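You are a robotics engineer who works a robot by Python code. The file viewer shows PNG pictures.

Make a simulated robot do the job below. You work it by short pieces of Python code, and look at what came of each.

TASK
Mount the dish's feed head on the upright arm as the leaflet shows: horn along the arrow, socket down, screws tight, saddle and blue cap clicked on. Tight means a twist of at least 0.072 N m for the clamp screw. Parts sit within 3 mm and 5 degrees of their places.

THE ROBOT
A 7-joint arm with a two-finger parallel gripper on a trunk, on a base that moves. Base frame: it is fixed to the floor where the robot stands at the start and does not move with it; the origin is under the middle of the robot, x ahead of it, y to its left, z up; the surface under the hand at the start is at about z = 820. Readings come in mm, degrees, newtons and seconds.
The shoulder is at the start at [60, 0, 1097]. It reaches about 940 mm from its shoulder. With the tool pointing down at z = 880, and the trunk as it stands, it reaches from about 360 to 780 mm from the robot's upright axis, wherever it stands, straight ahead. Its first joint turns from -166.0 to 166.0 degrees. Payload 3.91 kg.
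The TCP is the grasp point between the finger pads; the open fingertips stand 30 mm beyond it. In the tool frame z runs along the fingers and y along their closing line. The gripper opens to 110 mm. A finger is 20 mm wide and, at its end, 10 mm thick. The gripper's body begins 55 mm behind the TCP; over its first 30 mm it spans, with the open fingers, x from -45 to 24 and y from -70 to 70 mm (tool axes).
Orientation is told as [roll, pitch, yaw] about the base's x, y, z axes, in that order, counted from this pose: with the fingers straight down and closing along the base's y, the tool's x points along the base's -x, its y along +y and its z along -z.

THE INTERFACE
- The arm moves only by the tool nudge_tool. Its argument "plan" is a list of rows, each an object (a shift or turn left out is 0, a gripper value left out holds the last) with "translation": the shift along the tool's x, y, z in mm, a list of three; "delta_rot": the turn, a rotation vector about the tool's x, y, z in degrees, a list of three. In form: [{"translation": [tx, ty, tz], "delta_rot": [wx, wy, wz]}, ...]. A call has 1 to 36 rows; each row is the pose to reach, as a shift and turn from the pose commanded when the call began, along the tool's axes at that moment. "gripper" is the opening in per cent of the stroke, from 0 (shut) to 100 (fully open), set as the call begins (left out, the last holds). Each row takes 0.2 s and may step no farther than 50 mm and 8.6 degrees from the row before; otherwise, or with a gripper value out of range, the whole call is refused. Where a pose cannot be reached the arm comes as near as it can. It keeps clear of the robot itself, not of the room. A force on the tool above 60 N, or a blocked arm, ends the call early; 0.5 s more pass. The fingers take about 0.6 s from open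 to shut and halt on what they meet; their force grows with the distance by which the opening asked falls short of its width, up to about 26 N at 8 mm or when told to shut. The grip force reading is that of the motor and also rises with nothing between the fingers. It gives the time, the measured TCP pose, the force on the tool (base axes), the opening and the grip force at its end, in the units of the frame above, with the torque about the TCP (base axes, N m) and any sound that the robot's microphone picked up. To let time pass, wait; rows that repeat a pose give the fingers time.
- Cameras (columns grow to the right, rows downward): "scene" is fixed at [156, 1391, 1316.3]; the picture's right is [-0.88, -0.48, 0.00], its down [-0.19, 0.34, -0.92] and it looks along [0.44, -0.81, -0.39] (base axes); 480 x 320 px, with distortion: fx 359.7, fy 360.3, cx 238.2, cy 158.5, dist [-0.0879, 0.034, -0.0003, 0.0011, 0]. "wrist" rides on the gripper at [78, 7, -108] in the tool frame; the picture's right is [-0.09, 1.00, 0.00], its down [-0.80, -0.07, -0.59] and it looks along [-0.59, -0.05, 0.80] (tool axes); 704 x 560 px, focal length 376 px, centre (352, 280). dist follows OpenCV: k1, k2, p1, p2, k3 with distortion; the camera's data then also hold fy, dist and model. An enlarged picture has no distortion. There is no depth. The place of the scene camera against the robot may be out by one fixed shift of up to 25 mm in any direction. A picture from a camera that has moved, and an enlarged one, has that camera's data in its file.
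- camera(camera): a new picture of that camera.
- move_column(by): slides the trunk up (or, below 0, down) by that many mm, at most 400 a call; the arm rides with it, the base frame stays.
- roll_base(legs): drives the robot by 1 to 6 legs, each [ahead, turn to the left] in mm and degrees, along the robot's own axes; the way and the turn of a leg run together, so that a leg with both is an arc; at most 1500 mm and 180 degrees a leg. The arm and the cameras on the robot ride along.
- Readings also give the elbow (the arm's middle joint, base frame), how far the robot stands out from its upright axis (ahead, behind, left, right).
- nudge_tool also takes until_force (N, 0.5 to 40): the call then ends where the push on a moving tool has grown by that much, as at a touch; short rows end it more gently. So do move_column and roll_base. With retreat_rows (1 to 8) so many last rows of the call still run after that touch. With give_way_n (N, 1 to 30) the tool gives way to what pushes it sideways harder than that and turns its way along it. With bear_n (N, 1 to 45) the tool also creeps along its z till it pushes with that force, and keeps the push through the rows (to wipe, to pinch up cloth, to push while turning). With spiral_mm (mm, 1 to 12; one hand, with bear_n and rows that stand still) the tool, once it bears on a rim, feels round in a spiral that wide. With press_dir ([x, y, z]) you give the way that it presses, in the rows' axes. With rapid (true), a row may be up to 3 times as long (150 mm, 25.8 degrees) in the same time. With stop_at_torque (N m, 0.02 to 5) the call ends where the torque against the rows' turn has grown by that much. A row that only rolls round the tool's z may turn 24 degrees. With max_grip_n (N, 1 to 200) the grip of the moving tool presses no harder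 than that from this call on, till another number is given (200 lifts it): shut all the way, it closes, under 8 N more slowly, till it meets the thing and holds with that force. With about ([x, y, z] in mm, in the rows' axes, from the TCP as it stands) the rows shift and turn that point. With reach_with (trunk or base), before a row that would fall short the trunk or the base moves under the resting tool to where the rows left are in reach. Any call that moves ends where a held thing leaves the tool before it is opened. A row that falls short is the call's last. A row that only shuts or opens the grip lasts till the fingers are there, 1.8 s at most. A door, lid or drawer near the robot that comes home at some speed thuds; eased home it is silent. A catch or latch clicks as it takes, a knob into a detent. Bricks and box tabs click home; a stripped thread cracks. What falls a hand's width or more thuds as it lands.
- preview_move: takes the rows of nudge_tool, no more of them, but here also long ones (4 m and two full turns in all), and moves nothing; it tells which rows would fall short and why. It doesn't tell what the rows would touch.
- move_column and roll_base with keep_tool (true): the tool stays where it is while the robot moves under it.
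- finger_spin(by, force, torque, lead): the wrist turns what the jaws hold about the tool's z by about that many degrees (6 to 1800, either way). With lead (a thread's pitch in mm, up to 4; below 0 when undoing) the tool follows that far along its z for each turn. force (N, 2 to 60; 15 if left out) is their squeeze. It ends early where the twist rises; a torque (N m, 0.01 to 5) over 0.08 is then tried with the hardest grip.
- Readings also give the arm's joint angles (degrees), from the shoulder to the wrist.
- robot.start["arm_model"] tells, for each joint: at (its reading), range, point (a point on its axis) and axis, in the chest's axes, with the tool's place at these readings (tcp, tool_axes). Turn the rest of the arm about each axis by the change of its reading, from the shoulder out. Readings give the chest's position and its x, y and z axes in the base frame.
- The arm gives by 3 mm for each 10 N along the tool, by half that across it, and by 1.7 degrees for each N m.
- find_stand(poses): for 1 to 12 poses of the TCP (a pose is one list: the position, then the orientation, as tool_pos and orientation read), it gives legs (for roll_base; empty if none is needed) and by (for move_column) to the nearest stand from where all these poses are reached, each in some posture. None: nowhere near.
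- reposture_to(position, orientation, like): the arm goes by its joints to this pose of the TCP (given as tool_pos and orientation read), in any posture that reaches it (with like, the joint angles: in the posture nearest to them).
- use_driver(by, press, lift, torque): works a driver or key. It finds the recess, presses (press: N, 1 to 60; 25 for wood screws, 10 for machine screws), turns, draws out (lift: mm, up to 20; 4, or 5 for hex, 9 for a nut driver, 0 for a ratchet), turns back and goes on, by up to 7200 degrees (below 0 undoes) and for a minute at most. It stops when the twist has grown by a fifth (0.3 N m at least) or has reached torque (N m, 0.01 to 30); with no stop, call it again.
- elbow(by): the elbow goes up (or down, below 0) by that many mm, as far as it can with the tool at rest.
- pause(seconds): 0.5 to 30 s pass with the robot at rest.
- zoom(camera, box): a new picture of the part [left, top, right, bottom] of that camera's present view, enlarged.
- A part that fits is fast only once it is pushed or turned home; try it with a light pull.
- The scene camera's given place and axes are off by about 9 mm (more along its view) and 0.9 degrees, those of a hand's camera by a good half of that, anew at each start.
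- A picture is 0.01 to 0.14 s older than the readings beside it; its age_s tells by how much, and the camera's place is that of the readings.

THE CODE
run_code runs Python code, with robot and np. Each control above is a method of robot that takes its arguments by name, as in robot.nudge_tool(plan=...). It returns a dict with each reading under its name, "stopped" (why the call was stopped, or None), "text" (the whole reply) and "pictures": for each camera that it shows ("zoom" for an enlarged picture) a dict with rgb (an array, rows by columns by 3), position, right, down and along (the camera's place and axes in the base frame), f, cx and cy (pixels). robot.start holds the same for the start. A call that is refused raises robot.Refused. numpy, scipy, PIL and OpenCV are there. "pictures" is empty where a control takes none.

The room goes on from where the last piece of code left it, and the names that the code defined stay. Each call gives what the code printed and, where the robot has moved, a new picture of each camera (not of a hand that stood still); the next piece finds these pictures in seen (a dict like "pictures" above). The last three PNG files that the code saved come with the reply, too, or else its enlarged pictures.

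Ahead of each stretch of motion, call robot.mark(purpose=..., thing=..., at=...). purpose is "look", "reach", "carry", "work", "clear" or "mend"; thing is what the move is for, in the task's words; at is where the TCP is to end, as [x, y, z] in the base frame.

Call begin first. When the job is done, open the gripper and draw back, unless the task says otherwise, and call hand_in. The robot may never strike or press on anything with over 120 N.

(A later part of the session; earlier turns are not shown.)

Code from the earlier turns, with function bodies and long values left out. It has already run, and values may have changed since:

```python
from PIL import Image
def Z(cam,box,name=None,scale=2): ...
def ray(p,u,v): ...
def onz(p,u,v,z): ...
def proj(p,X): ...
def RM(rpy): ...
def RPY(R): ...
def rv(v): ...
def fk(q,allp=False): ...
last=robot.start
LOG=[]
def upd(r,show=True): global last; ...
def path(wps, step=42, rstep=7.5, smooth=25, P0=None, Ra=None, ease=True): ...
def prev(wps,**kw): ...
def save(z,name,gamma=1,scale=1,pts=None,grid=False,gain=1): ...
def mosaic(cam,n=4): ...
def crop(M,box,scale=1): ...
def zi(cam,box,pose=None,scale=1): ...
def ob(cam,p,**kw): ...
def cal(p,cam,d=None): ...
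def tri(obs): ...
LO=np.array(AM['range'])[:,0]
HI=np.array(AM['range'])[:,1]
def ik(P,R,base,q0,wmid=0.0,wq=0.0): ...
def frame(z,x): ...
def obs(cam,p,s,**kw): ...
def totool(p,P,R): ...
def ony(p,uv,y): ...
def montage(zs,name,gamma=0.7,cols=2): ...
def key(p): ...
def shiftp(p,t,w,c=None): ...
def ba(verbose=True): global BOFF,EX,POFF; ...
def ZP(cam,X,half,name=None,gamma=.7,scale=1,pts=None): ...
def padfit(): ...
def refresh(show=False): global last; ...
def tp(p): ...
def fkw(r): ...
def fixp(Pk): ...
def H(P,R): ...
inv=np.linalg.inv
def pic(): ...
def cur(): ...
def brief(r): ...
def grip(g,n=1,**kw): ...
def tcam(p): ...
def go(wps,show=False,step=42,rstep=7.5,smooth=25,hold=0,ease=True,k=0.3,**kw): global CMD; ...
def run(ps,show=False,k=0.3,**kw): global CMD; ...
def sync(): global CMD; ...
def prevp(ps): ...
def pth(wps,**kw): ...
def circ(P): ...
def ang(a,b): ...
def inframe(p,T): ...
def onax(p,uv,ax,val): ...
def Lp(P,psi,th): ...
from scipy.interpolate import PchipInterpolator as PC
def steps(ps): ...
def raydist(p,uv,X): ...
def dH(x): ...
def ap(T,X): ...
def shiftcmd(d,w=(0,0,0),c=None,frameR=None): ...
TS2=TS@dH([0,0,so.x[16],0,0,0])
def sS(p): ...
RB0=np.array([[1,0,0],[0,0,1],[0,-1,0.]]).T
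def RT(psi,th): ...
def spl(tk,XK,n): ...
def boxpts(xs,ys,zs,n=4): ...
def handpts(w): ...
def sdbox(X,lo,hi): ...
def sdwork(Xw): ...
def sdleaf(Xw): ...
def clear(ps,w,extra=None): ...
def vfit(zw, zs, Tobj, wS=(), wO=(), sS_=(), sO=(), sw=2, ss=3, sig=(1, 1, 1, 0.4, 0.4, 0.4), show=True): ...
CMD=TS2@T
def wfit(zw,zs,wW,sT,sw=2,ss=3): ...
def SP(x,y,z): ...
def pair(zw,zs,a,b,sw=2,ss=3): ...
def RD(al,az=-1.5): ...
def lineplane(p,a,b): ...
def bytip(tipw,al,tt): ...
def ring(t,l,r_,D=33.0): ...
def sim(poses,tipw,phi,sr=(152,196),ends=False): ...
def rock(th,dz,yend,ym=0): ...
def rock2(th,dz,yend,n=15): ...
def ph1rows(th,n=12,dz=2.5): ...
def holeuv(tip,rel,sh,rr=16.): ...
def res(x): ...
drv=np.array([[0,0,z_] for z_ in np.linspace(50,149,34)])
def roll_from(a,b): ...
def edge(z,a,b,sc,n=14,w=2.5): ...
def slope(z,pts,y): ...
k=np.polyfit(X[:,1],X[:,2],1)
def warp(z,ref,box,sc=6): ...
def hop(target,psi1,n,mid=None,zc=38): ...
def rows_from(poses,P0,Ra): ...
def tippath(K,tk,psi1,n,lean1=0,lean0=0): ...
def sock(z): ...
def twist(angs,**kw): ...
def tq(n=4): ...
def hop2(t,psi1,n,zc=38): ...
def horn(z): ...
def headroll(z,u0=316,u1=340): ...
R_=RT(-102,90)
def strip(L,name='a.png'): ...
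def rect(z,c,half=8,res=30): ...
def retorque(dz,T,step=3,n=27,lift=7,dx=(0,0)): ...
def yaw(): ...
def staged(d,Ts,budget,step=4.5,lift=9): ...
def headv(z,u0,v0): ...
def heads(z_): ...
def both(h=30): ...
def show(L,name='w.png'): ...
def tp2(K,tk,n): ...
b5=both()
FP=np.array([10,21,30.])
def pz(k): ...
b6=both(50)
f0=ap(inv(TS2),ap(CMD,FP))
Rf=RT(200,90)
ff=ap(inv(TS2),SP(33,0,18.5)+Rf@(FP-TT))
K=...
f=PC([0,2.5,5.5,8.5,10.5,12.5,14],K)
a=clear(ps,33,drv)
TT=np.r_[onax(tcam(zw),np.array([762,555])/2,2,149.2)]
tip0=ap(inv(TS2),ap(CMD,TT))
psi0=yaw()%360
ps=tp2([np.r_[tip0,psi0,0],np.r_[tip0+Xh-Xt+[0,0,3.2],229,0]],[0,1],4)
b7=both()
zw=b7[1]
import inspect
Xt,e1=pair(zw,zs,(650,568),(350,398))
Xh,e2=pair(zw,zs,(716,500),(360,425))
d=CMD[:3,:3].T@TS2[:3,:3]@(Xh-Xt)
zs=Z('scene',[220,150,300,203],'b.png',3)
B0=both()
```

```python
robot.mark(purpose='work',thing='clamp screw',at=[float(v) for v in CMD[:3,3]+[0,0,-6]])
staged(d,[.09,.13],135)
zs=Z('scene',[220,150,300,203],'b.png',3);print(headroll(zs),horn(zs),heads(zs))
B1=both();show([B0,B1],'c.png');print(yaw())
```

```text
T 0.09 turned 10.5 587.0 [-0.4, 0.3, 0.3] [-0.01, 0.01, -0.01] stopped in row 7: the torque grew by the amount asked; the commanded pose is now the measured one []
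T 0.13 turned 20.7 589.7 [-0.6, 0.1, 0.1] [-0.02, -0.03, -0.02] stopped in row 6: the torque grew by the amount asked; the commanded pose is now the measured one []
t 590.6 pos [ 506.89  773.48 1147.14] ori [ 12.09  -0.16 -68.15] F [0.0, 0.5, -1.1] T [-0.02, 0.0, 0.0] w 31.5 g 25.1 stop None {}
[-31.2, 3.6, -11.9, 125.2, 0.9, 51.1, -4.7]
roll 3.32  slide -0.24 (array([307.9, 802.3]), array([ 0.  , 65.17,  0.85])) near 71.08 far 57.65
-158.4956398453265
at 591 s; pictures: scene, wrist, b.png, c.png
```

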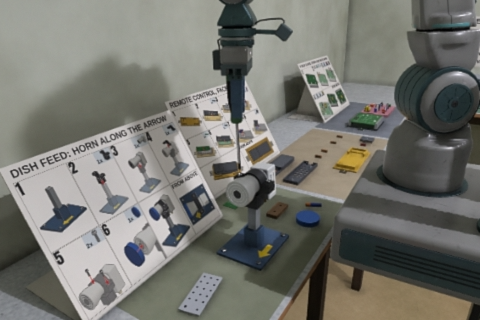

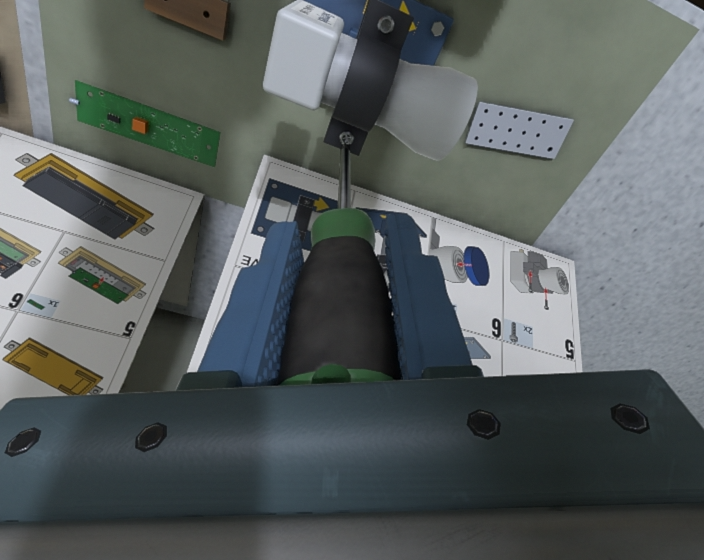

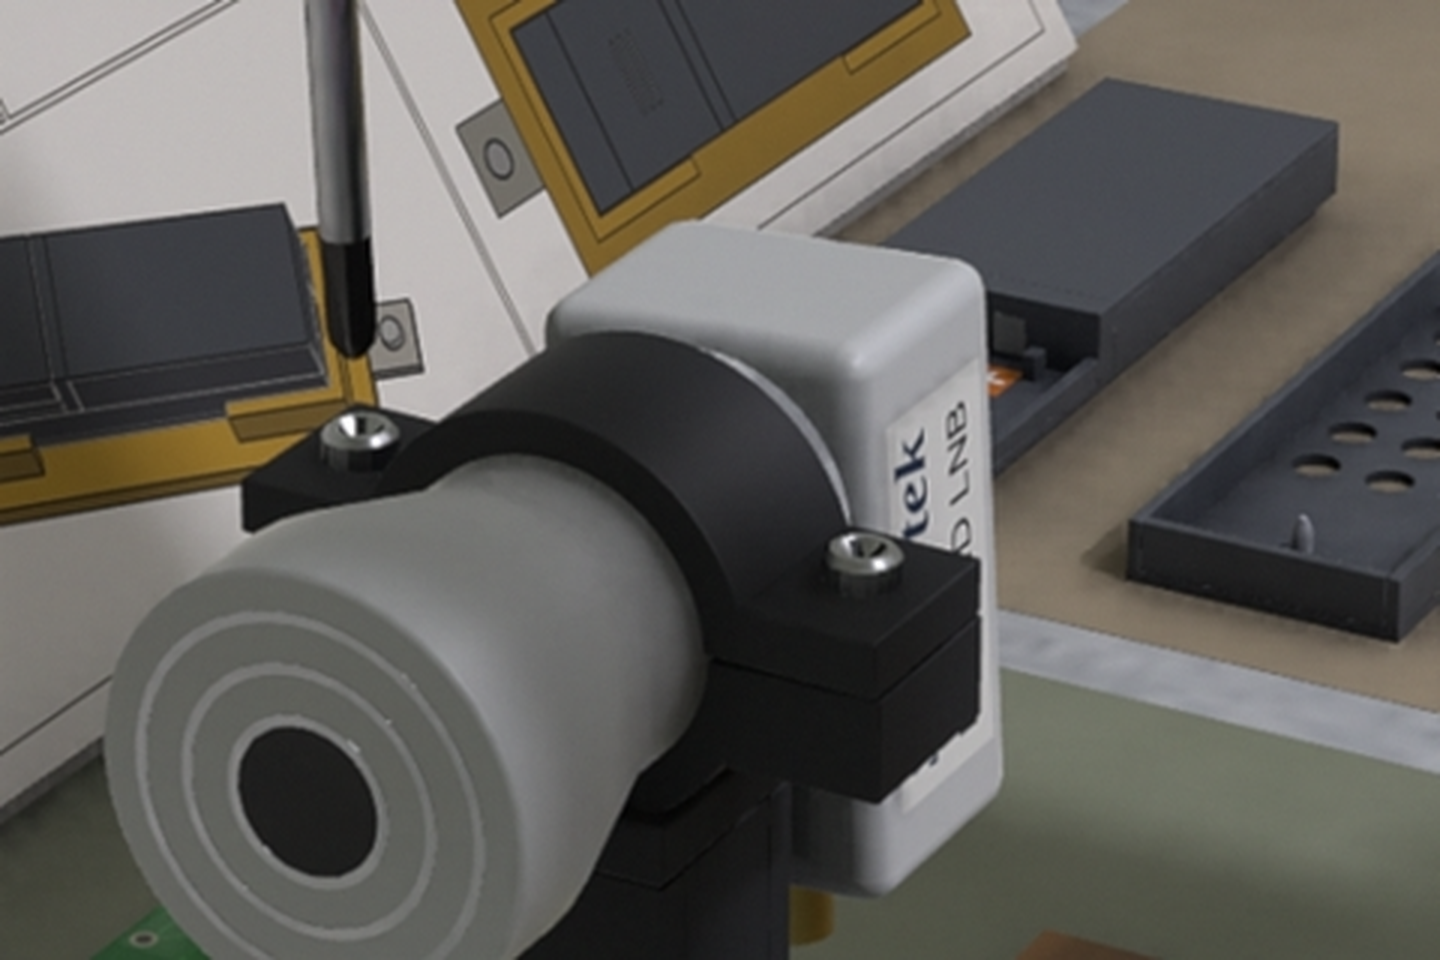

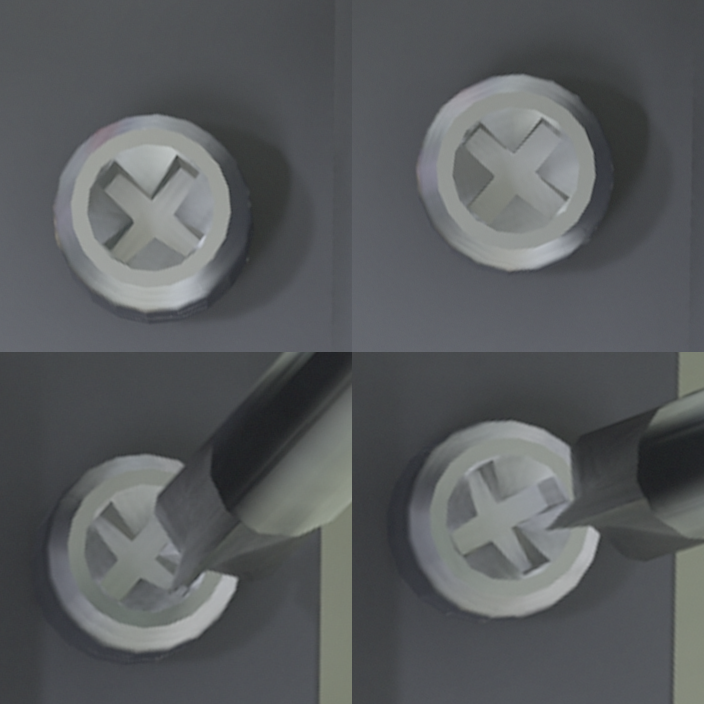

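```python
print(ap(inv(TS2),ap(CMD,TT)))
ps=hop([-33.6,0,16],-134,12);print(steps(ps));clear(ps,31.5,drv);prevp(ps)
```

```text
[34.21  0.44 19.28]
(np.float64(13.733597881412521), np.float64(2.226876349575154))
clearance work/leaflet/table [ 13.48 168.17 174.87] [ 0  0 11]
12 every row is in reach
at 591 s; pictures: scene, wrist
```

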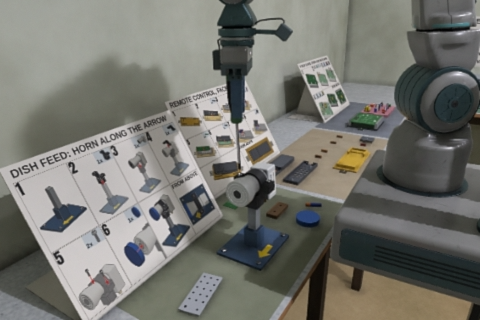

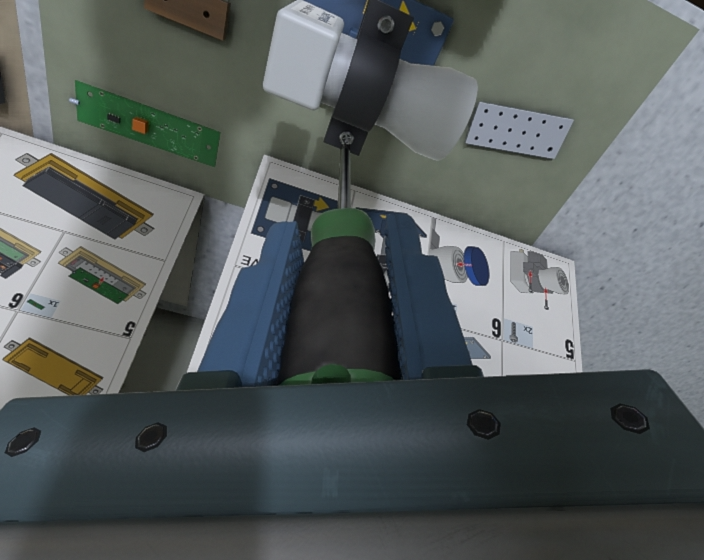

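```python
ps=hop([-33,0,16],-134,12)
robot.mark(purpose='reach',thing='clamp screw',at=[float(v) for v in ps[-1][0]])
r=run(ps)
zw=ZP('wrist',ap(H(*cur()),TT),30,'a.png',scale=2)
zs=Z('scene',[220,150,300,203],'b.png',3);print(headroll(zs),horn(zs),heads(zs))
B2=both();show([B0,B1,B2],'c.png');print(yaw())
```

```text
t 593.2 pos [ 438.73  775.93 1142.69] ori [ 12.     0.04 -43.55] F [0.1, 0.0, -0.3] T [-0.03, 0.01, -0.01] w 31.5 g 24.9 stop None {}
  q [-33.7, -5.0, -9.0, 135.7, -0.9, 49.2, -22.8] elbow [171.8, 664.6, 1549.0] chest z 1166.2
roll 3.32  slide -0.24 (array([307.9, 802.3]), array([ 0.  , 65.18,  0.85])) near 71.08 far 57.66
-133.8954688017252
at 593 s; pictures: scene, wrist, a.png, b.png, c.png
```

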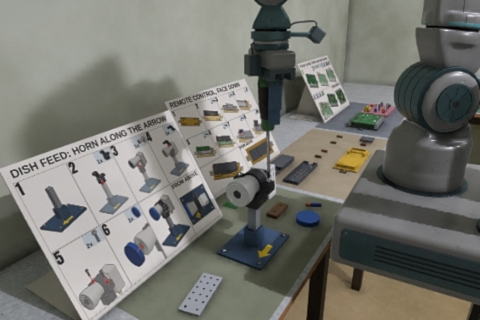

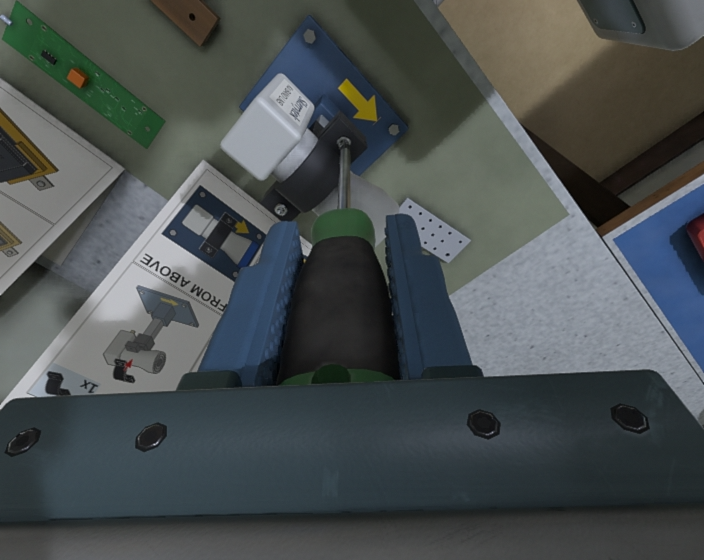

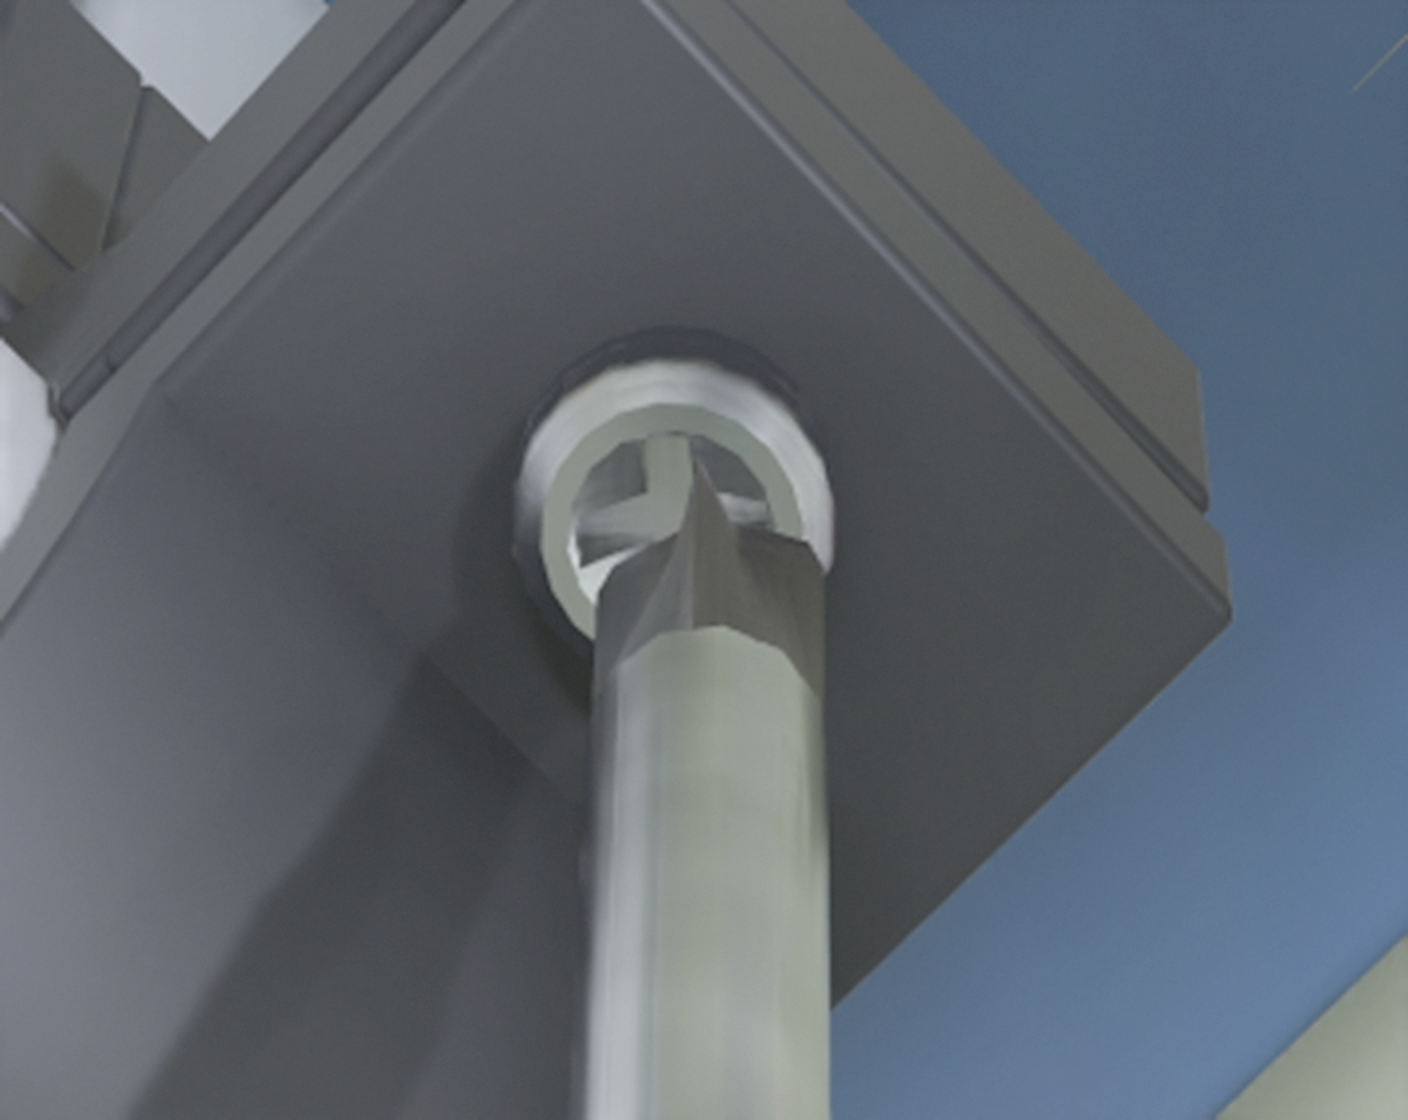

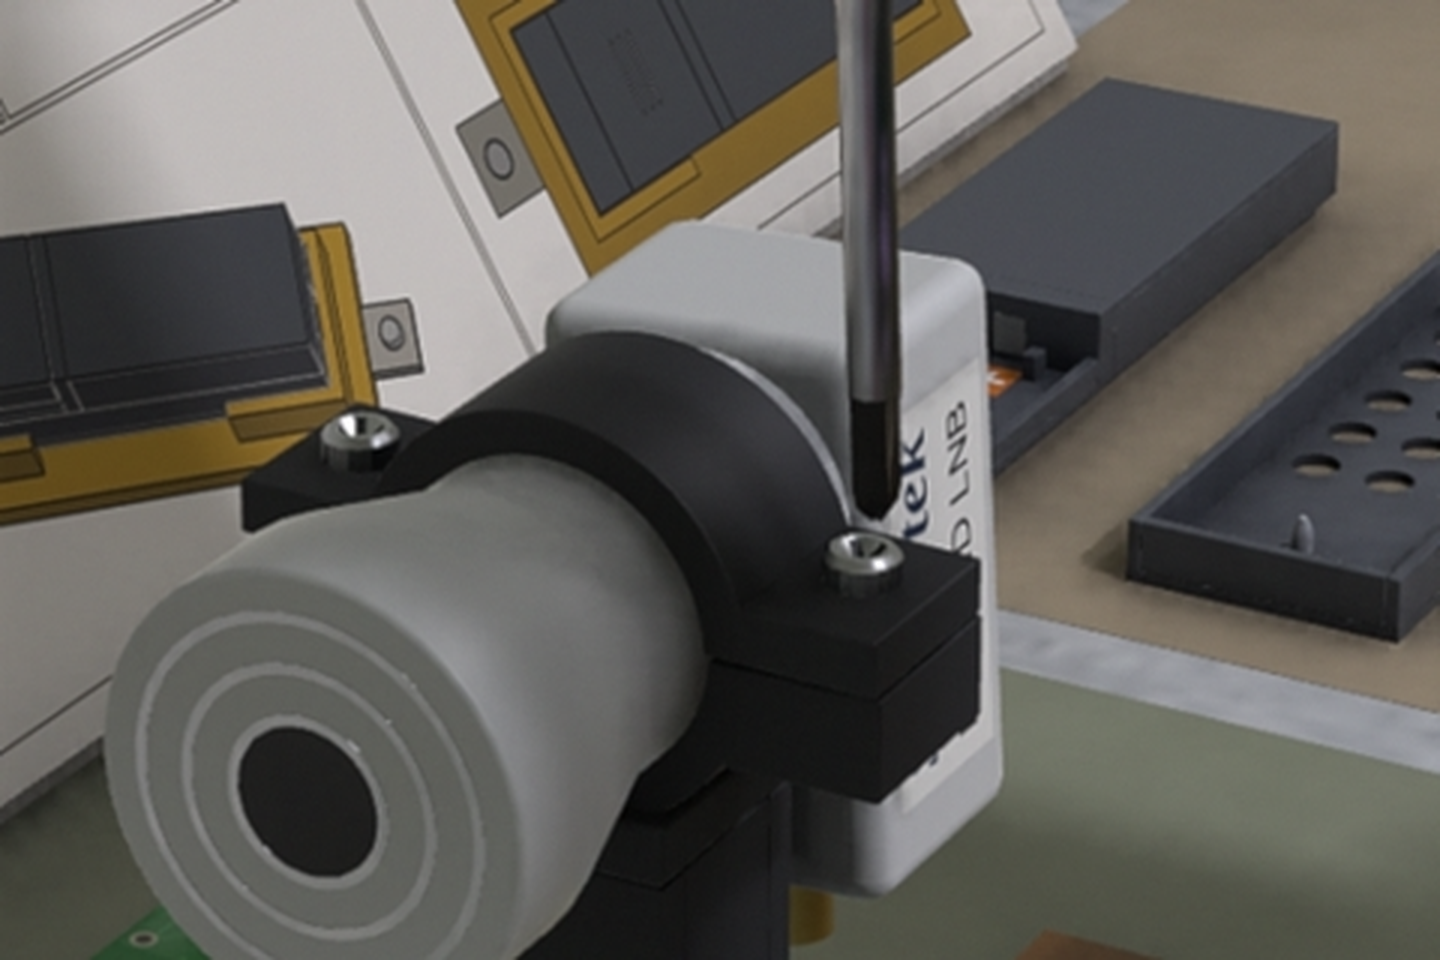

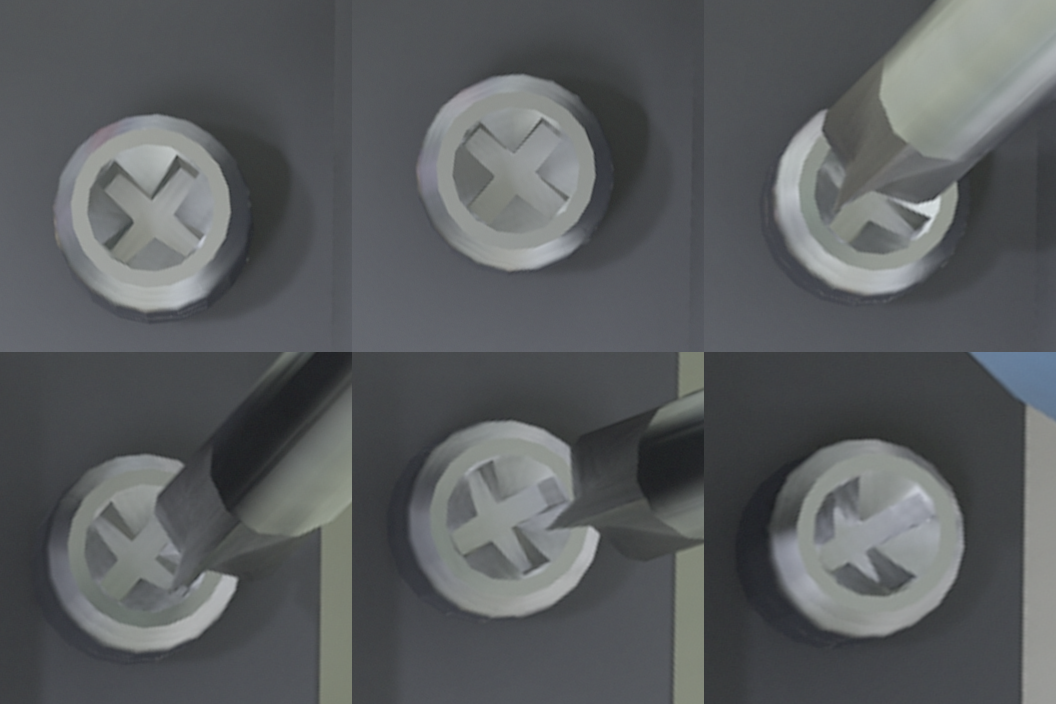

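```python
Xt,e1=pair(zw,zs,(710,552),(877,518));Xh,e2=pair(zw,zs,(672,535),(863,548));sync();d=CMD[:3,:3].T@TS2[:3,:3]@(Xh-Xt);print(Xt,Xh,e1,e2,d,yaw())
assert np.hypot(d[0],d[1])<2.5 and 1.5<d[2]<5
robot.mark(purpose='work',thing='clamp screw',at=[float(v) for v in CMD[:3,3]+[0,0,-6]])
staged(d,[.09,.13],135)
zs=Z('scene',[220,150,300,203],'b.png',3);print(headroll(zs),horn(zs),heads(zs))
B3=both();show([B1,B2,B3],'c.png');print(yaw())
```

```text
[-34.55  -0.42  15.59] [-32.97  -0.57  11.37] [-0.05  0.13  0.01] [ 0.02 -0.05 -0.01] [-0.92 -1.3   4.21] -133.8954688017252
T 0.09 turned 11.1 595.3 [0.2, -0.3, 0.5] [-0.03, -0.07, 0.03] stopped in row 8: the torque grew by the amount asked; the commanded pose is now the measured one []
T 0.13 turned 28.7 598.9 [0.0, 0.2, -0.1] [0.02, 0.04, 0.0] stopped in row 7: the torque grew by the amount asked; the commanded pose is now the measured one []
t 599.6 pos [ 441.16  775.23 1146.31] ori [ 12.31   0.05 -79.18] F [-0.2, 0.1, -1.0] T [-0.02, 0.0, 0.01] w 31.5 g 24.6 stop None {}
[-30.9, -5.1, -6.4, 135.2, -0.6, 49.5, 12.4]
roll 4.51  slide 1.45 (array([319.1, 803.2]), array([ 0.  , 62.92, -0.29])) near 71.09 far 57.59
-169.52422175811844
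at 600 s; pictures: scene, wrist, b.png, c.png
```

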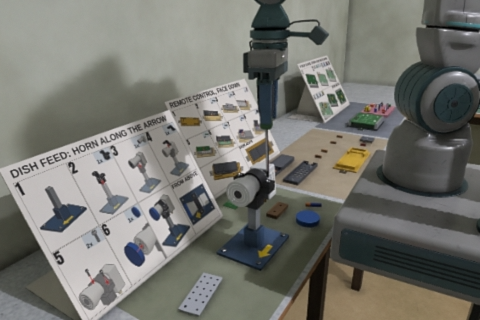

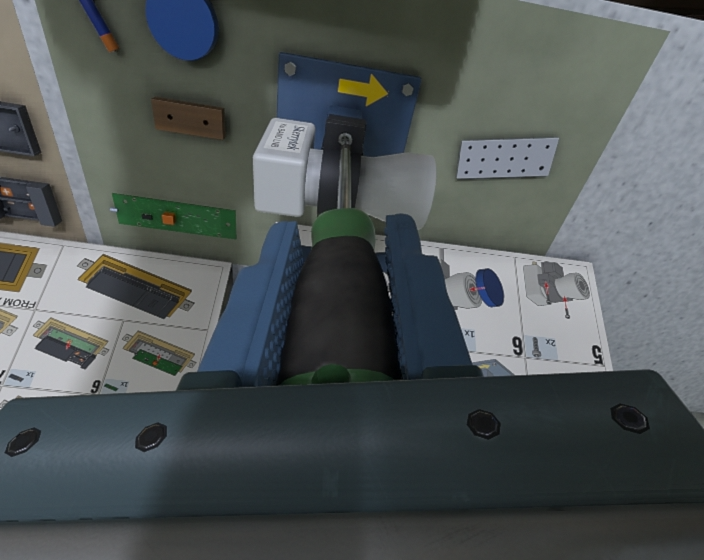

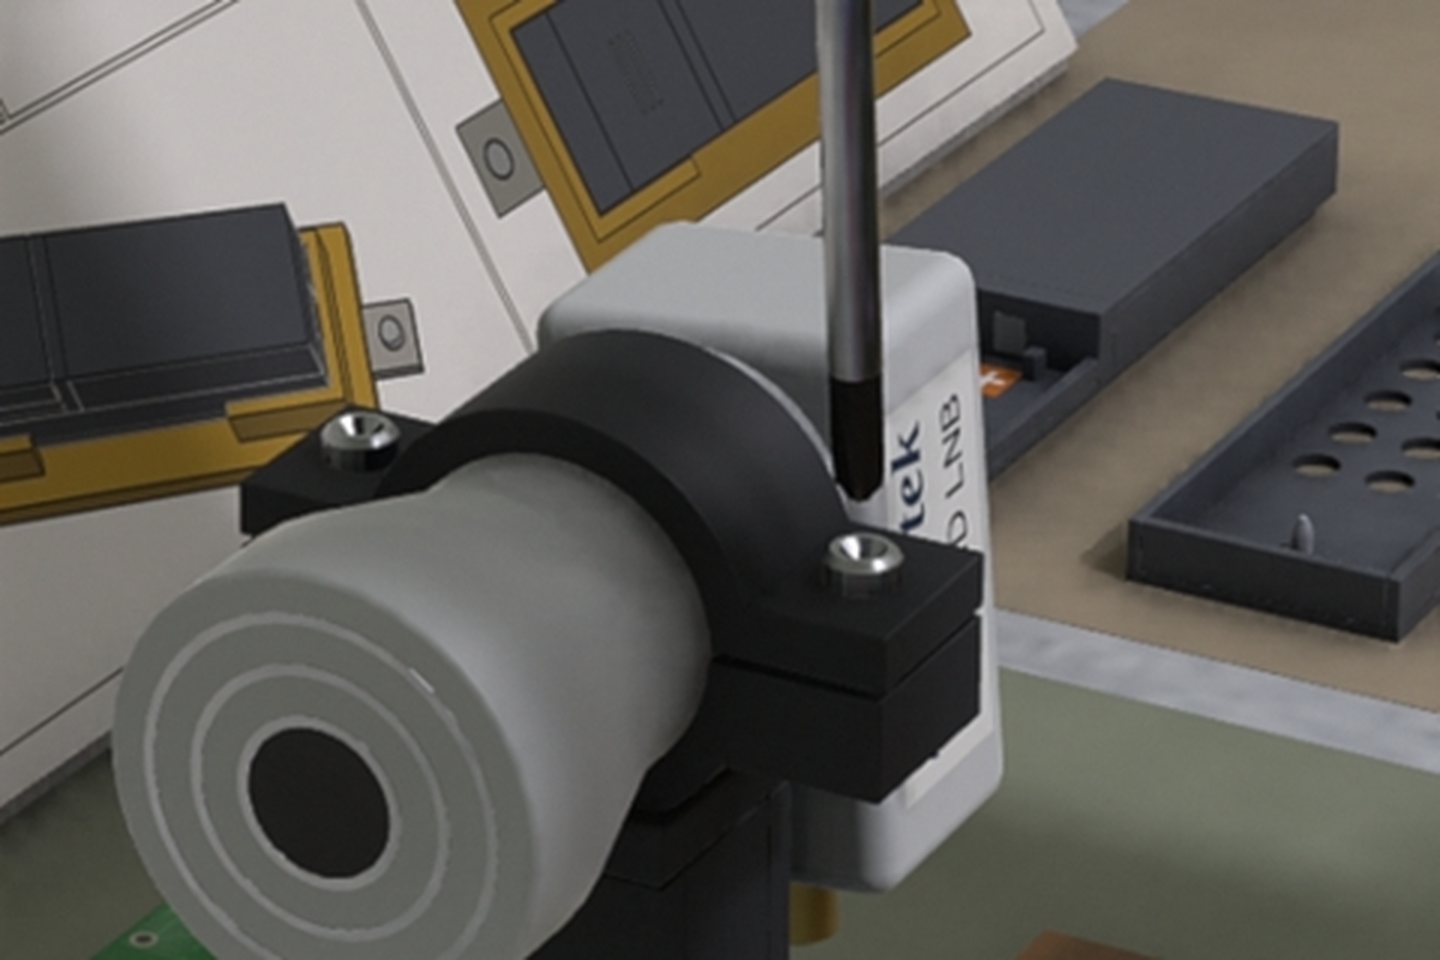

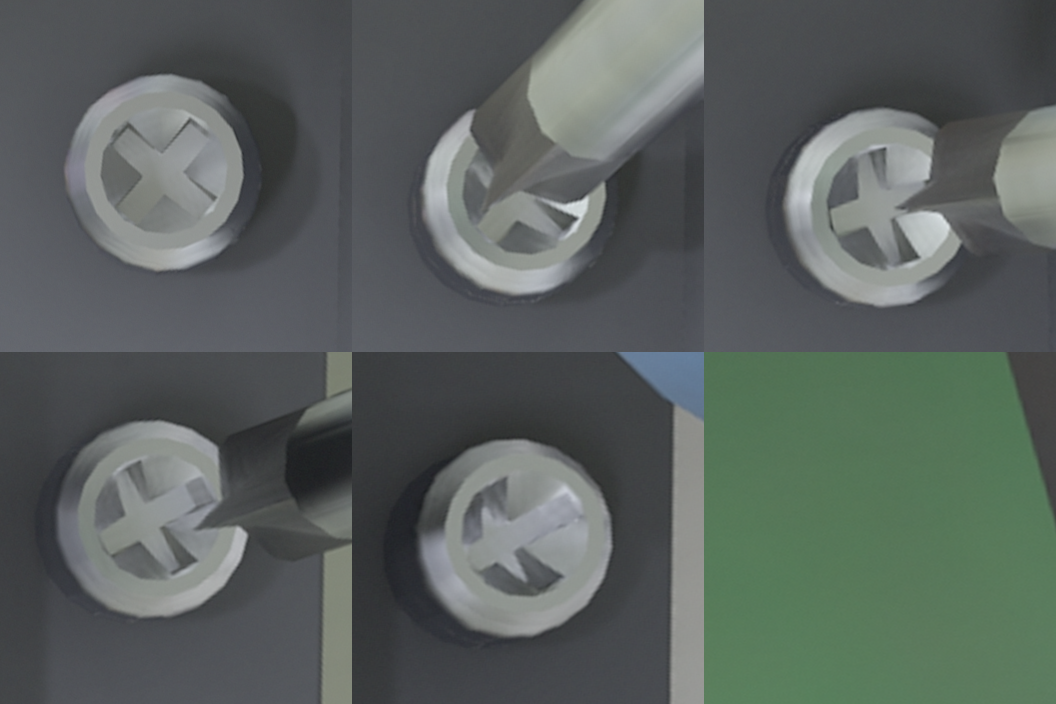

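```python
for i,l in enumerate(LOG):
    if l['t']>250:
        extra=l['text']
        import re
        print(i,l['t'],np.round(l['tool_pos'],0) if 'tool_pos' in l else '',round(l['joint angles'][6]),l['force'],l['ft_torque'],(l['stopped'] or '')[:38])
```

```text
70 295.6 [ 441.  777. 1143.] 141 [-0.5, 1.1, -0.9] [0.03, -0.02, -0.03] 
71 303.1 [ 431.  742. 1069.] -63 [0.5, 0.2, -0.3] [0.0, -0.04, -0.02] 
72 304.5 [ 438.  744. 1069.] -59 [-0.3, 0.1, -0.8] [0.03, 0.02, 0.03] 
73 307.4 [ 442.  776. 1149.] -83 [0.1, -0.5, -0.6] [-0.01, 0.01, -0.03] 
74 360.1 [ 440.  777. 1136.] 72 [-0.4, 0.0, 0.3] [-0.05, 0.05, -0.01] the twist has grown
75 370.9 [ 440.  777. 1136.] 82 [-0.2, -0.3, 1.1] [-0.08, 0.01, -0.01] stopped in row 11: the torque grew by 
76 371.6 [ 440.  777. 1136.] 82 [0.2, -0.1, 0.3] [-0.07, -0.02, 0.03] 
77 372.2 [ 440.  777. 1136.] 82 [0.9, -0.3, 0.3] [-0.01, 0.0, 0.07] 
78 372.7 [ 440.  777. 1136.] 82 [-0.4, -0.2, 0.0] [-0.08, 0.03, 0.0] 
79 381.3 [ 507.  773. 1146.] -71 [-0.3, -1.1, -0.4] [0.03, 0.01, -0.02] 
80 383.3 [ 507.  773. 1146.] -70 [0.5, -1.0, -0.3] [-0.01, 0.03, 0.01] 
81 385.3 [ 507.  773. 1146.] -70 [0.8, -0.7, -1.7] [-0.04, 0.0, -0.01] 
82 388.3 [ 480.  853. 1002.] -92 [-0.2, -0.1, -1.6] [0.0, 0.04, 0.0] 
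83 389.7 [ 479.  852. 1002.] -92 [0.4, 7.1, -3.2] [0.05, -0.02, -0.07] 
84 390.8 [ 479.  852. 1002.] -92 [4.0, 15.5, -3.7] [0.1, 0.0, -0.06] 
85 392.8 [ 478.  852. 1002.] -92 [2.0, 13.0, -2.3] [0.12, -0.02, -0.07] 
86 399.0 [ 478.  850. 1002.] -93 [0.0, 14.3, -3.3] [0.1, -0.01, -0.15] 
87 404.0 [ 478.  848. 1002.] -93 [0.8, 16.8, -4.4] [0.13, -0.02, -0.12] 
88 407.5 [ 507.  768. 1147.] -72 [0.5, -0.6, -1.0] [-0.05, 0.05, 0.0] 
89 408.6 [ 507.  771. 1146.] -72 [0.0, -1.5, -1.2] [0.0, 0.0, -0.01] 
90 475.0 [ 505.  771. 1137.] 170 [0.7, -0.8, 0.7] [0.02, 0.04, 0.04] the twist has grown
91 476.0 [ 505.  772. 1144.] 172 [-0.1, -0.2, -0.6] [-0.04, -0.02, 0.01] 
92 478.6 [ 505.  772. 1144.] 172 [-0.8, 0.4, -1.0] [0.03, 0.03, -0.01] 
93 480.1 [ 505.  772. 1144.] 172 [-0.7, -0.5, -0.9] [-0.01, 0.0, 0.0] 
94 483.0 [ 506.  771. 1143.] 94 [-0.6, 0.2, -1.1] [-0.01, -0.01, 0.0] 
95 485.4 [ 509.  770. 1137.] 103 [0.9, -0.2, -0.3] [0.12, -0.06, 0.04] stopped in row 10: the torque grew by 
96 486.5 [ 508.  770. 1145.] 100 [-1.5, 0.9, -0.8] [0.01, 0.0, -0.01] 
97 490.7 [ 443.  777. 1144.] 56 [0.9, 0.1, -1.0] [0.01, 0.0, -0.03] 
98 497.4 [ 441.  774. 1138.] 124 [0.0, -0.9, 8.8] [-0.22, -0.01, 0.03] 
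99 498.7 [ 440.  773. 1142.] 119 [-0.7, -1.1, -1.1] [0.01, -0.03, -0.01] 
100 504.5 [ 443.  780. 1144.] 12 [-1.1, 0.7, -0.7] [-0.04, -0.02, 0.02] 
101 512.9 [ 443.  774. 1137.] 111 [-0.1, 0.0, 0.3] [-0.04, 0.06, 0.01] stopped in row 34: the torque grew by 
102 514.0 [ 443.  774. 1137.] 117 [0.8, -0.7, -0.4] [-0.03, 0.04, 0.0] stopped in row 4: the torque grew by t
103 515.9 [ 443.  774. 1137.] 134 [0.5, -0.6, 0.2] [-0.01, 0.03, 0.04] stopped in row 5: the torque grew by t
104 517.0 [ 442.  773. 1147.] 131 [-0.5, 0.8, -0.9] [0.03, 0.02, -0.01] 
105 518.0 [ 442.  773. 1146.] 131 [-1.1, 0.1, -1.5] [-0.01, 0.01, -0.02] 
106 521.1 [ 472.  697. 1008.] 65 [-0.2, 0.1, 0.0] [0.0, -0.02, -0.01] 
107 525.2 [ 468.  704. 1010.] 67 [0.6, -12.9, 0.5] [-0.16, -0.02, 0.08] 
108 531.4 [ 468.  707. 1009.] 68 [-0.1, -17.3, -0.1] [-0.2, -0.04, 0.07] 
109 534.7 [ 470.  707. 1009.] 68 [0.6, -17.7, 0.5] [-0.21, -0.04, 0.12] 
110 540.6 [ 515.  738. 1068.] -82 [0.1, 0.1, -1.0] [-0.01, -0.02, 0.02] 
111 545.1 [ 504.  739. 1067.] -81 [5.0, -1.2, -0.7] [-0.18, -0.6, -0.02] 
112 548.2 [ 489.  734. 1159.] -74 [-0.5, -0.2, -1.1] [-0.02, 0.02, 0.0] 
113 552.1 [ 486.  741. 1152.] -73 [0.3, -0.4, 24.7] [-0.08, -0.23, -0.03] 
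114 557.1 [ 486.  741. 1152.] -73 [0.2, -0.8, 25.8] [-0.07, -0.25, 0.04] 
115 559.2 [ 502.  770. 1141.] -86 [0.4, 0.5, -0.8] [0.0, -0.03, -0.01] 
116 559.9 [ 507.  772. 1142.] -86 [0.6, -0.5, -1.0] [0.01, -0.02, -0.01] 
117 564.2 [ 507.  773. 1138.] -55 [-0.2, -0.7, 1.2] [-0.05, 0.09, 0.03] stopped in row 12: the torque grew by 
118 569.7 [ 509.  775. 1138.] 14 [0.1, 0.4, 0.4] [-0.02, 0.01, 0.03] stopped in row 16: the torque grew by 
119 570.5 [ 509.  773. 1148.] 10 [1.1, 0.2, -0.6] [0.03, 0.01, -0.01] 
120 573.6 [518. 717. 967.] 20 [0.0, 0.4, -0.9] [-0.01, -0.01, -0.01] 
121 576.3 [510. 713. 970.] 21 [8.7, -2.8, -3.7] [-0.14, -0.36, -0.08] 
122 579.7 [505. 714. 968.] 21 [11.1, -4.3, -4.2] [-0.16, -0.41, -0.07] 
123 583.2 [ 501.  773. 1146.] -3 [1.1, -0.5, -0.9] [-0.01, 0.03, 0.03] 
124 584.4 [ 507.  774. 1143.] -32 [-0.5, 0.3, -1.0] [0.0, 0.02, -0.01] 
125 587.0 [ 506.  774. 1138.] -22 [-0.4, 0.3, 0.3] [-0.01, 0.01, -0.01] stopped in row 7: the torque grew by t
126 589.7 [ 506.  774. 1138.] -1 [-0.6, 0.1, 0.1] [-0.02, -0.03, -0.02] stopped in row 6: the torque grew by t
127 590.6 [ 508.  774. 1148.] -5 [0.0, 0.5, -1.1] [-0.02, 0.0, 0.0] 
128 593.2 [ 438.  777. 1144.] -23 [0.1, 0.0, -0.3] [-0.03, 0.01, -0.01] 
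129 595.3 [ 440.  777. 1137.] -12 [0.2, -0.3, 0.5] [-0.03, -0.07, 0.03] stopped in row 8: the torque grew by t
130 598.9 [ 440.  777. 1136.] 16 [0.0, 0.2, -0.1] [0.02, 0.04, 0.0] stopped in row 7: the torque grew by t
131 599.6 [ 440.  777. 1148.] 12 [-0.2, 0.1, -1.0] [-0.02, 0.0, 0.01]
at 600 s; pictures: none, as the robot has not moved
```

```python
for i in (74,90,98,130):
    print(i,LOG[i]['text'][:1200]);print()
for i,l in enumerate(LOG):
    if 150<l['t']<300: print(i,l['t'],np.round(l['tool_pos'],0),round(l['joint angles'][6]),l['force'],l['ft_torque'],(l['stopped'] or '')[:60])
a=ZP('scene',SP(33,0,11),20);b=ZP('scene',SP(-33,0,11),20)
Image.fromarray(np.vstack([a['rgb'],b['rgb']])).resize((1200,1600),Image.LANCZOS).save('a.png')
```

```text
74 t: 360.1
tool_pos: [440.2, 776.8, 1136.1]
orientation: [0.6, -0.3, -111.0]
force: [-0.4, 0.0, 0.3]
ft_torque: [-0.05, 0.05, -0.01]
width: 31.2
grip_force: 25.2
joint angles: [-101.2, 56.8, -110.8, 136.1, 52.5, 78.4, 71.6]
elbow: [150.7, 975.3, 1383.3]
trunk travel left (down, up): [-611.0, -1.0]
robot x, y, heading: [107.8, 664.5, -2.4]
stands out: [390.0, 257.0, 397.0, 258.0]
chest position: [105.6, 667.5, 1164.5]
chest axes: [[0.9994, -0.0342, 0.0002], [0.0342, 0.9994, 0.0001], [-0.0002, 0.0, 1.0]]
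turned: 986.0
stopped: the twist has grown

90 t: 475.0
tool_pos: [505.4, 770.9, 1136.9]
orientation: [-0.3, -0.3, 170.0]
force: [0.7, -0.8, 0.7]
ft_torque: [0.02, 0.04, 0.04]
width: 31.7
grip_force: 25.9
joint angles: [-92.9, 30.5, -90.5, 126.2, 36.3, 60.0, 170.1]
elbow: [201.1, 854.5, 1491.7]
trunk travel left (down, up): [-610.0, 0.0]
robot x, y, heading: [107.8, 664.5, -2.4]
stands out: [498.0, 257.0, 277.0, 258.0]
chest position: [104.2, 667.0, 1163.5]
chest axes: [[0.9994, -0.0342, 0.0004], [0.0342, 0.9994, 0.0002], [-0.0004, -0.0002, 1.0]]
turned: 534.0
stopped: the twist has grown

98 t: 497.4
tool_pos: [440.8, 774.1, 1137.9]
orientation: [0.2, 0.0, -93.8]
force: [0.0, -0.9, 8.8]
ft_torque: [-0.22, -0.01, 0.03]
width: 32.2
grip_force: 25.9
joint angles: [-81.0, -7.1, -54.1, 135.9, -7.9, 48.5, 124.2]
elbow: [191.5, 634.8, 1546.3]
joints allow a turn about the tool's z of: [50.0, -360.0]
trunk travel left (down, up): [-610.0, 0.0]
robot x, y, heading: [107.8, 664.5, -2.4]
stands out: [390.0, 257.0, 276.0, 258.0]
chest position: [105.5, 666.4, 1166.3]
chest axes: [[0.9994, -0.0344, 0.0005], [0.0344, 0.9994, 0.0003], [-0.0005, -0.0003, 1.0]]

130 t: 598.9
tool_pos: [440.3, 776.8, 1136.5]
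orientation: [0.0, -0.3, 6.3]
force: [0.0, 0.2, -0.1]
ft_torque: [0.02, 0.04, 0.0]
width: 31.5
grip_force: 25.4
joint angles: [-30.7, -4.1, -6.3, 136.1, -0.5, 47.7, 16.5]
elbow: [177.1, 664.2, 1547.5]
joints allow a turn about the tool's z of: [150.0, -190.0]
trunk travel left (down, up): [-611.0, -1.0]
robot x, y, heading: [107.8, 664.5, -2.4]
stands out: [388.0, 257.0, 277.0, 258.0]
chest position: [105.2, 667.0, 1166.0]
chest axes: [[0.9994, -0.0343, 0.0001], [0.0343, 0.9994, -0.0001], [-0.0001, 0.0001, 1.0]]
stopped in row 7: the torque grew by the amount asked; the commanded pose is now the measured one

59 150.5 [425. 914. 974.] -57 [-0.3, -0.1, -0.7] [0.02, 0.02, 0.01] 
60 153.3 [439. 899. 977.] -48 [-0.1, 1.0, 2.7] [0.04, 0.08, 0.01] 
61 154.3 [439. 897. 974.] -48 [-1.2, 0.1, -1.0] [0.02, 0.0, 0.01] stopped in row 2: the force on the tool changed by as much a
62 156.8 [439. 902. 959.] -53 [-0.3, 3.4, 8.6] [-0.15, 0.1, 0.01] 
63 157.3 [439. 902. 959.] -53 [-0.4, 3.5, 10.8] [-0.02, 0.05, -0.07] 
64 161.1 [ 507.  769. 1151.] -78 [-0.2, -0.3, -0.9] [-0.01, 0.03, 0.02] 
65 162.0 [ 506.  775. 1148.] -79 [0.7, -0.2, -0.7] [0.0, -0.01, 0.0] 
66 162.6 [ 508.  772. 1148.] -79 [-0.3, -0.7, -1.0] [0.0, 0.0, 0.0] 
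67 225.1 [ 507.  772. 1145.] 172 [0.9, 0.1, -0.7] [0.0, 0.02, 0.04] 
68 232.4 [ 440.  778. 1150.] -79 [-0.3, -0.1, -0.5] [-0.04, 0.0, 0.03] 
69 233.0 [ 442.  778. 1147.] -79 [-0.5, -0.3, -0.7] [0.02, 0.03, 0.02] 
70 295.6 [ 441.  777. 1143.] 141 [-0.5, 1.1, -0.9] [0.03, -0.02, -0.03]
at 600 s; pictures: a.png
```

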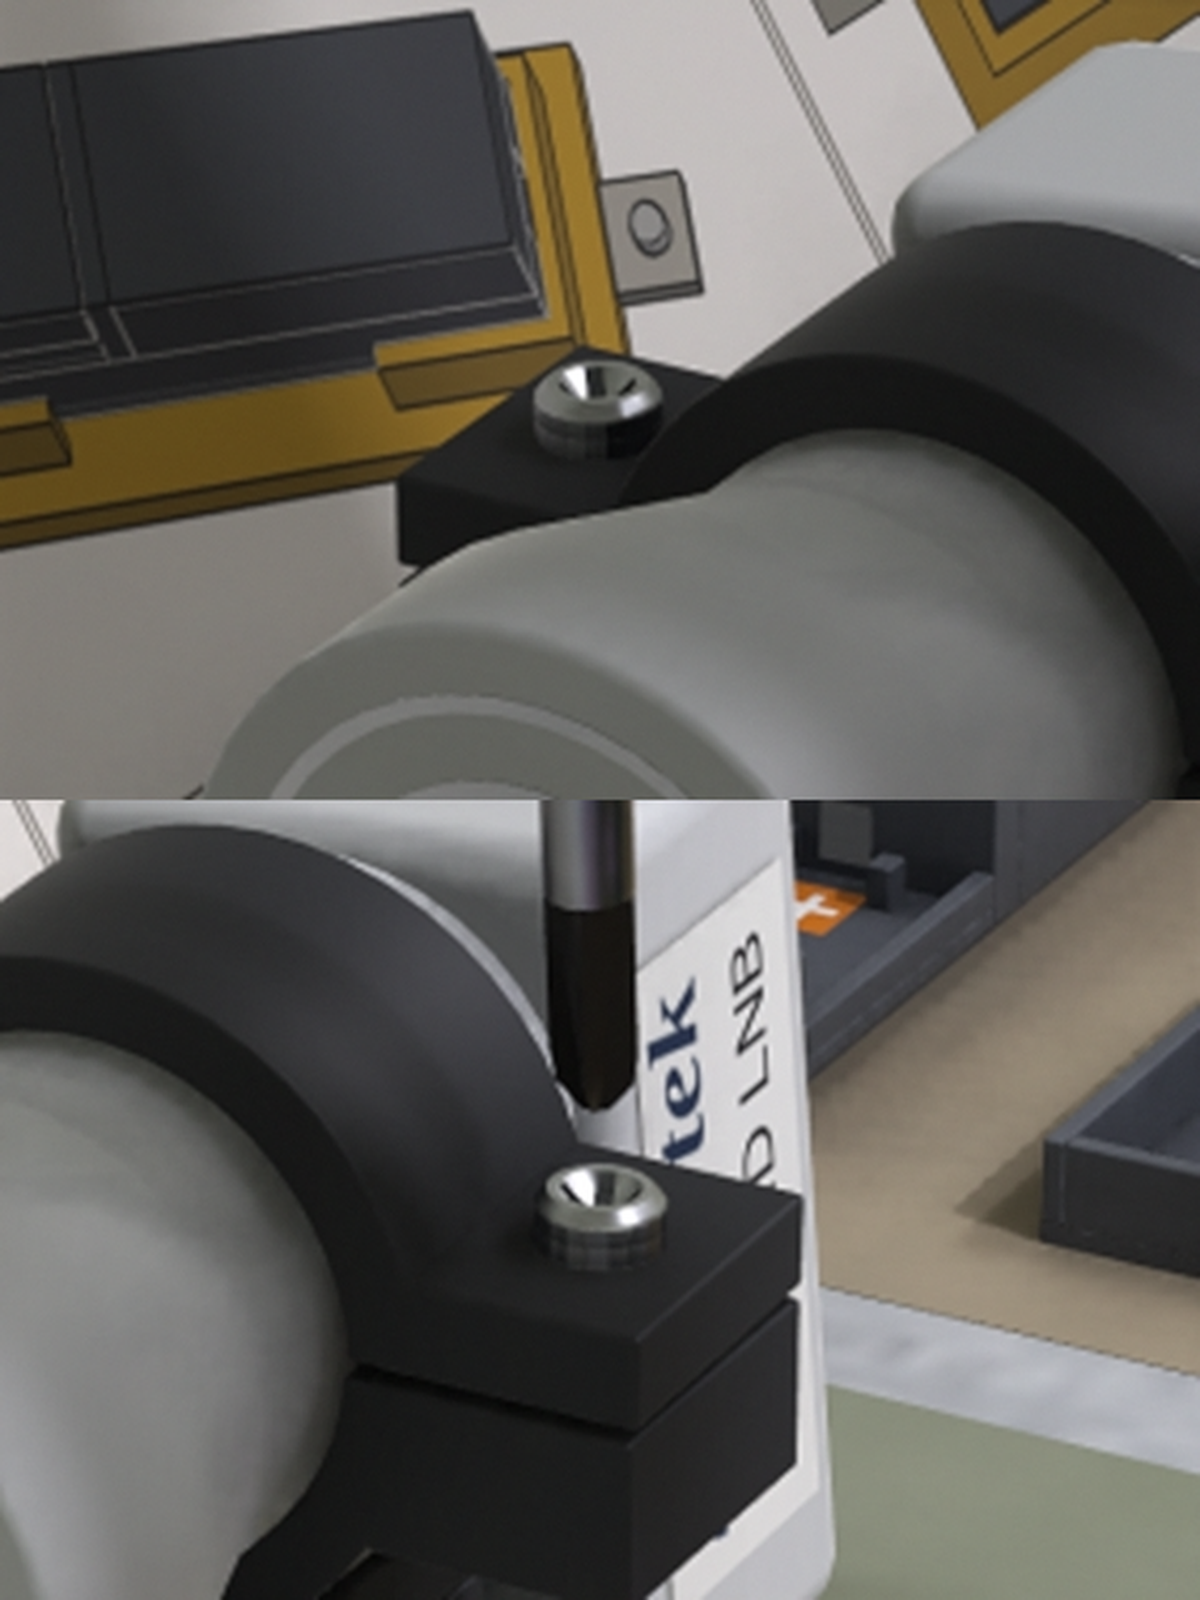

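```python
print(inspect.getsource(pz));print(FP)
print(drv.min(0),drv.max(0),len(drv))
for i in (120,121,122): 
    l=LOG[i];print(l['tool_pos'],l['orientation'],l['joint angles'],ap(inv(TS2),np.array(l['tool_pos'])))
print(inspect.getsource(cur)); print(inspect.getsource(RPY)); print(RB0)
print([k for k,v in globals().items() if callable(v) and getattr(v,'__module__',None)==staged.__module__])
```

```text
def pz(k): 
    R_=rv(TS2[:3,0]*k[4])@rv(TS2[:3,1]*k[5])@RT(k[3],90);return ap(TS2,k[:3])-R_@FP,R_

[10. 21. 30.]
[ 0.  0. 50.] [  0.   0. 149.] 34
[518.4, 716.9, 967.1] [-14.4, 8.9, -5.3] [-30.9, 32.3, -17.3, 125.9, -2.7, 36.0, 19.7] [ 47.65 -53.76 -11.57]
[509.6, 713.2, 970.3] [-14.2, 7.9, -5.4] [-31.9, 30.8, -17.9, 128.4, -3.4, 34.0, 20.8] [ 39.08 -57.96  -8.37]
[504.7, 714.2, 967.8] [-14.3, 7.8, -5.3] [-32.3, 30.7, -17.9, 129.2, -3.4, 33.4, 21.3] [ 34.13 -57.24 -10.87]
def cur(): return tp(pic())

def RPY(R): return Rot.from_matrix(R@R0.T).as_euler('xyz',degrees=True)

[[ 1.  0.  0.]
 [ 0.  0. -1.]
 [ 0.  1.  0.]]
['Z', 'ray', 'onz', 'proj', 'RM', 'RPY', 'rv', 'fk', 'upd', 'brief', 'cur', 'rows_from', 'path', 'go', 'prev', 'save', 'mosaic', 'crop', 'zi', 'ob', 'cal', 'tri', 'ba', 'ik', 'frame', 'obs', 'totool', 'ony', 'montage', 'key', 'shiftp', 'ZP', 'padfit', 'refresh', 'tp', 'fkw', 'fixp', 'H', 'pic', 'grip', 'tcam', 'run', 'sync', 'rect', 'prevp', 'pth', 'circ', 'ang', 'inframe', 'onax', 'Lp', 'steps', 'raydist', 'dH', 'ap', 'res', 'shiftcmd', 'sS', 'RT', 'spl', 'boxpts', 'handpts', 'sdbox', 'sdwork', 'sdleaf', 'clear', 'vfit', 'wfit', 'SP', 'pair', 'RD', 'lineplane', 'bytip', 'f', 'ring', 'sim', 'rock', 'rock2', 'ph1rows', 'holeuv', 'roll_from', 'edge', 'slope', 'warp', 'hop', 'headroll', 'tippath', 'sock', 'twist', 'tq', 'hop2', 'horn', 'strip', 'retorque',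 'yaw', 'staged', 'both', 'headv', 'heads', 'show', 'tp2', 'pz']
at 600 s; pictures: none, as the robot has not moved
```

```python
zt=Z('scene',[290,120,470,300],'a.png',2)
pw=robot.camera(camera='wrist')['pictures']['wrist'];cw=cal(pw,'w')
for n_,uv,z_ in (('plate back near',(277,53),828),('plate front near',(421,75),828),('bench edge',(560,1),820),('bench edge',(703,20),820)):print(n_,onz(cw,uv,z_))
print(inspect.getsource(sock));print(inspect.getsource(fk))
FP=np.array([0,-25.7,30.])
def pz2(k):
    return pz(k)
k=[-25.3,-40,-40,-93.3,-14,-12]
P_,R_=pz(k);print('tcp',P_,ap(inv(TS2),P_),'tip',P_+R_@TT,ap(inv(TS2),P_+R_@TT));clear([(P_,R_)],31.5,drv)
for cz in (1162.5,1050,985):
    B_=(105.2,666.5,-1.97,cz);q0=last['joint angles'];print('chest',cz)
    for n_,(p,r_),qq in (('push',(P_,R_),[-30,10,0,140,0,40,-60]),('near',(SP(-33,0,158),RT(-150,90)),q0),('far',(SP(33,0,158),RT(-150,90)),q0),('cap',([399.5,620,852],RT(90,90)),[10,10,0,140,0,40,90]),('horn',(SP(0,90,0),RT(356.7,0)),[-50,64,-3,95,-31,107,-104]),('drv',([419,1035,850],RD(28,-.35)),[-50,64,-3,95,-31,107,-14])):
        q,e,pts=ik(p,r_,B_,qq,wmid=1,wq=.002);print('  ',n_,np.round(q),round(e,1),'elbow',np.round(pts[3]))
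print(LO,HI)
```

```text
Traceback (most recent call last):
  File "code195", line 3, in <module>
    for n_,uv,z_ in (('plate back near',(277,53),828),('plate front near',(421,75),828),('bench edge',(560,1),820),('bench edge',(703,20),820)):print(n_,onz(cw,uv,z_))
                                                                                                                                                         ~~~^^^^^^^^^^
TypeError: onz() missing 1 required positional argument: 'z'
at 600 s; pictures: a.png
```

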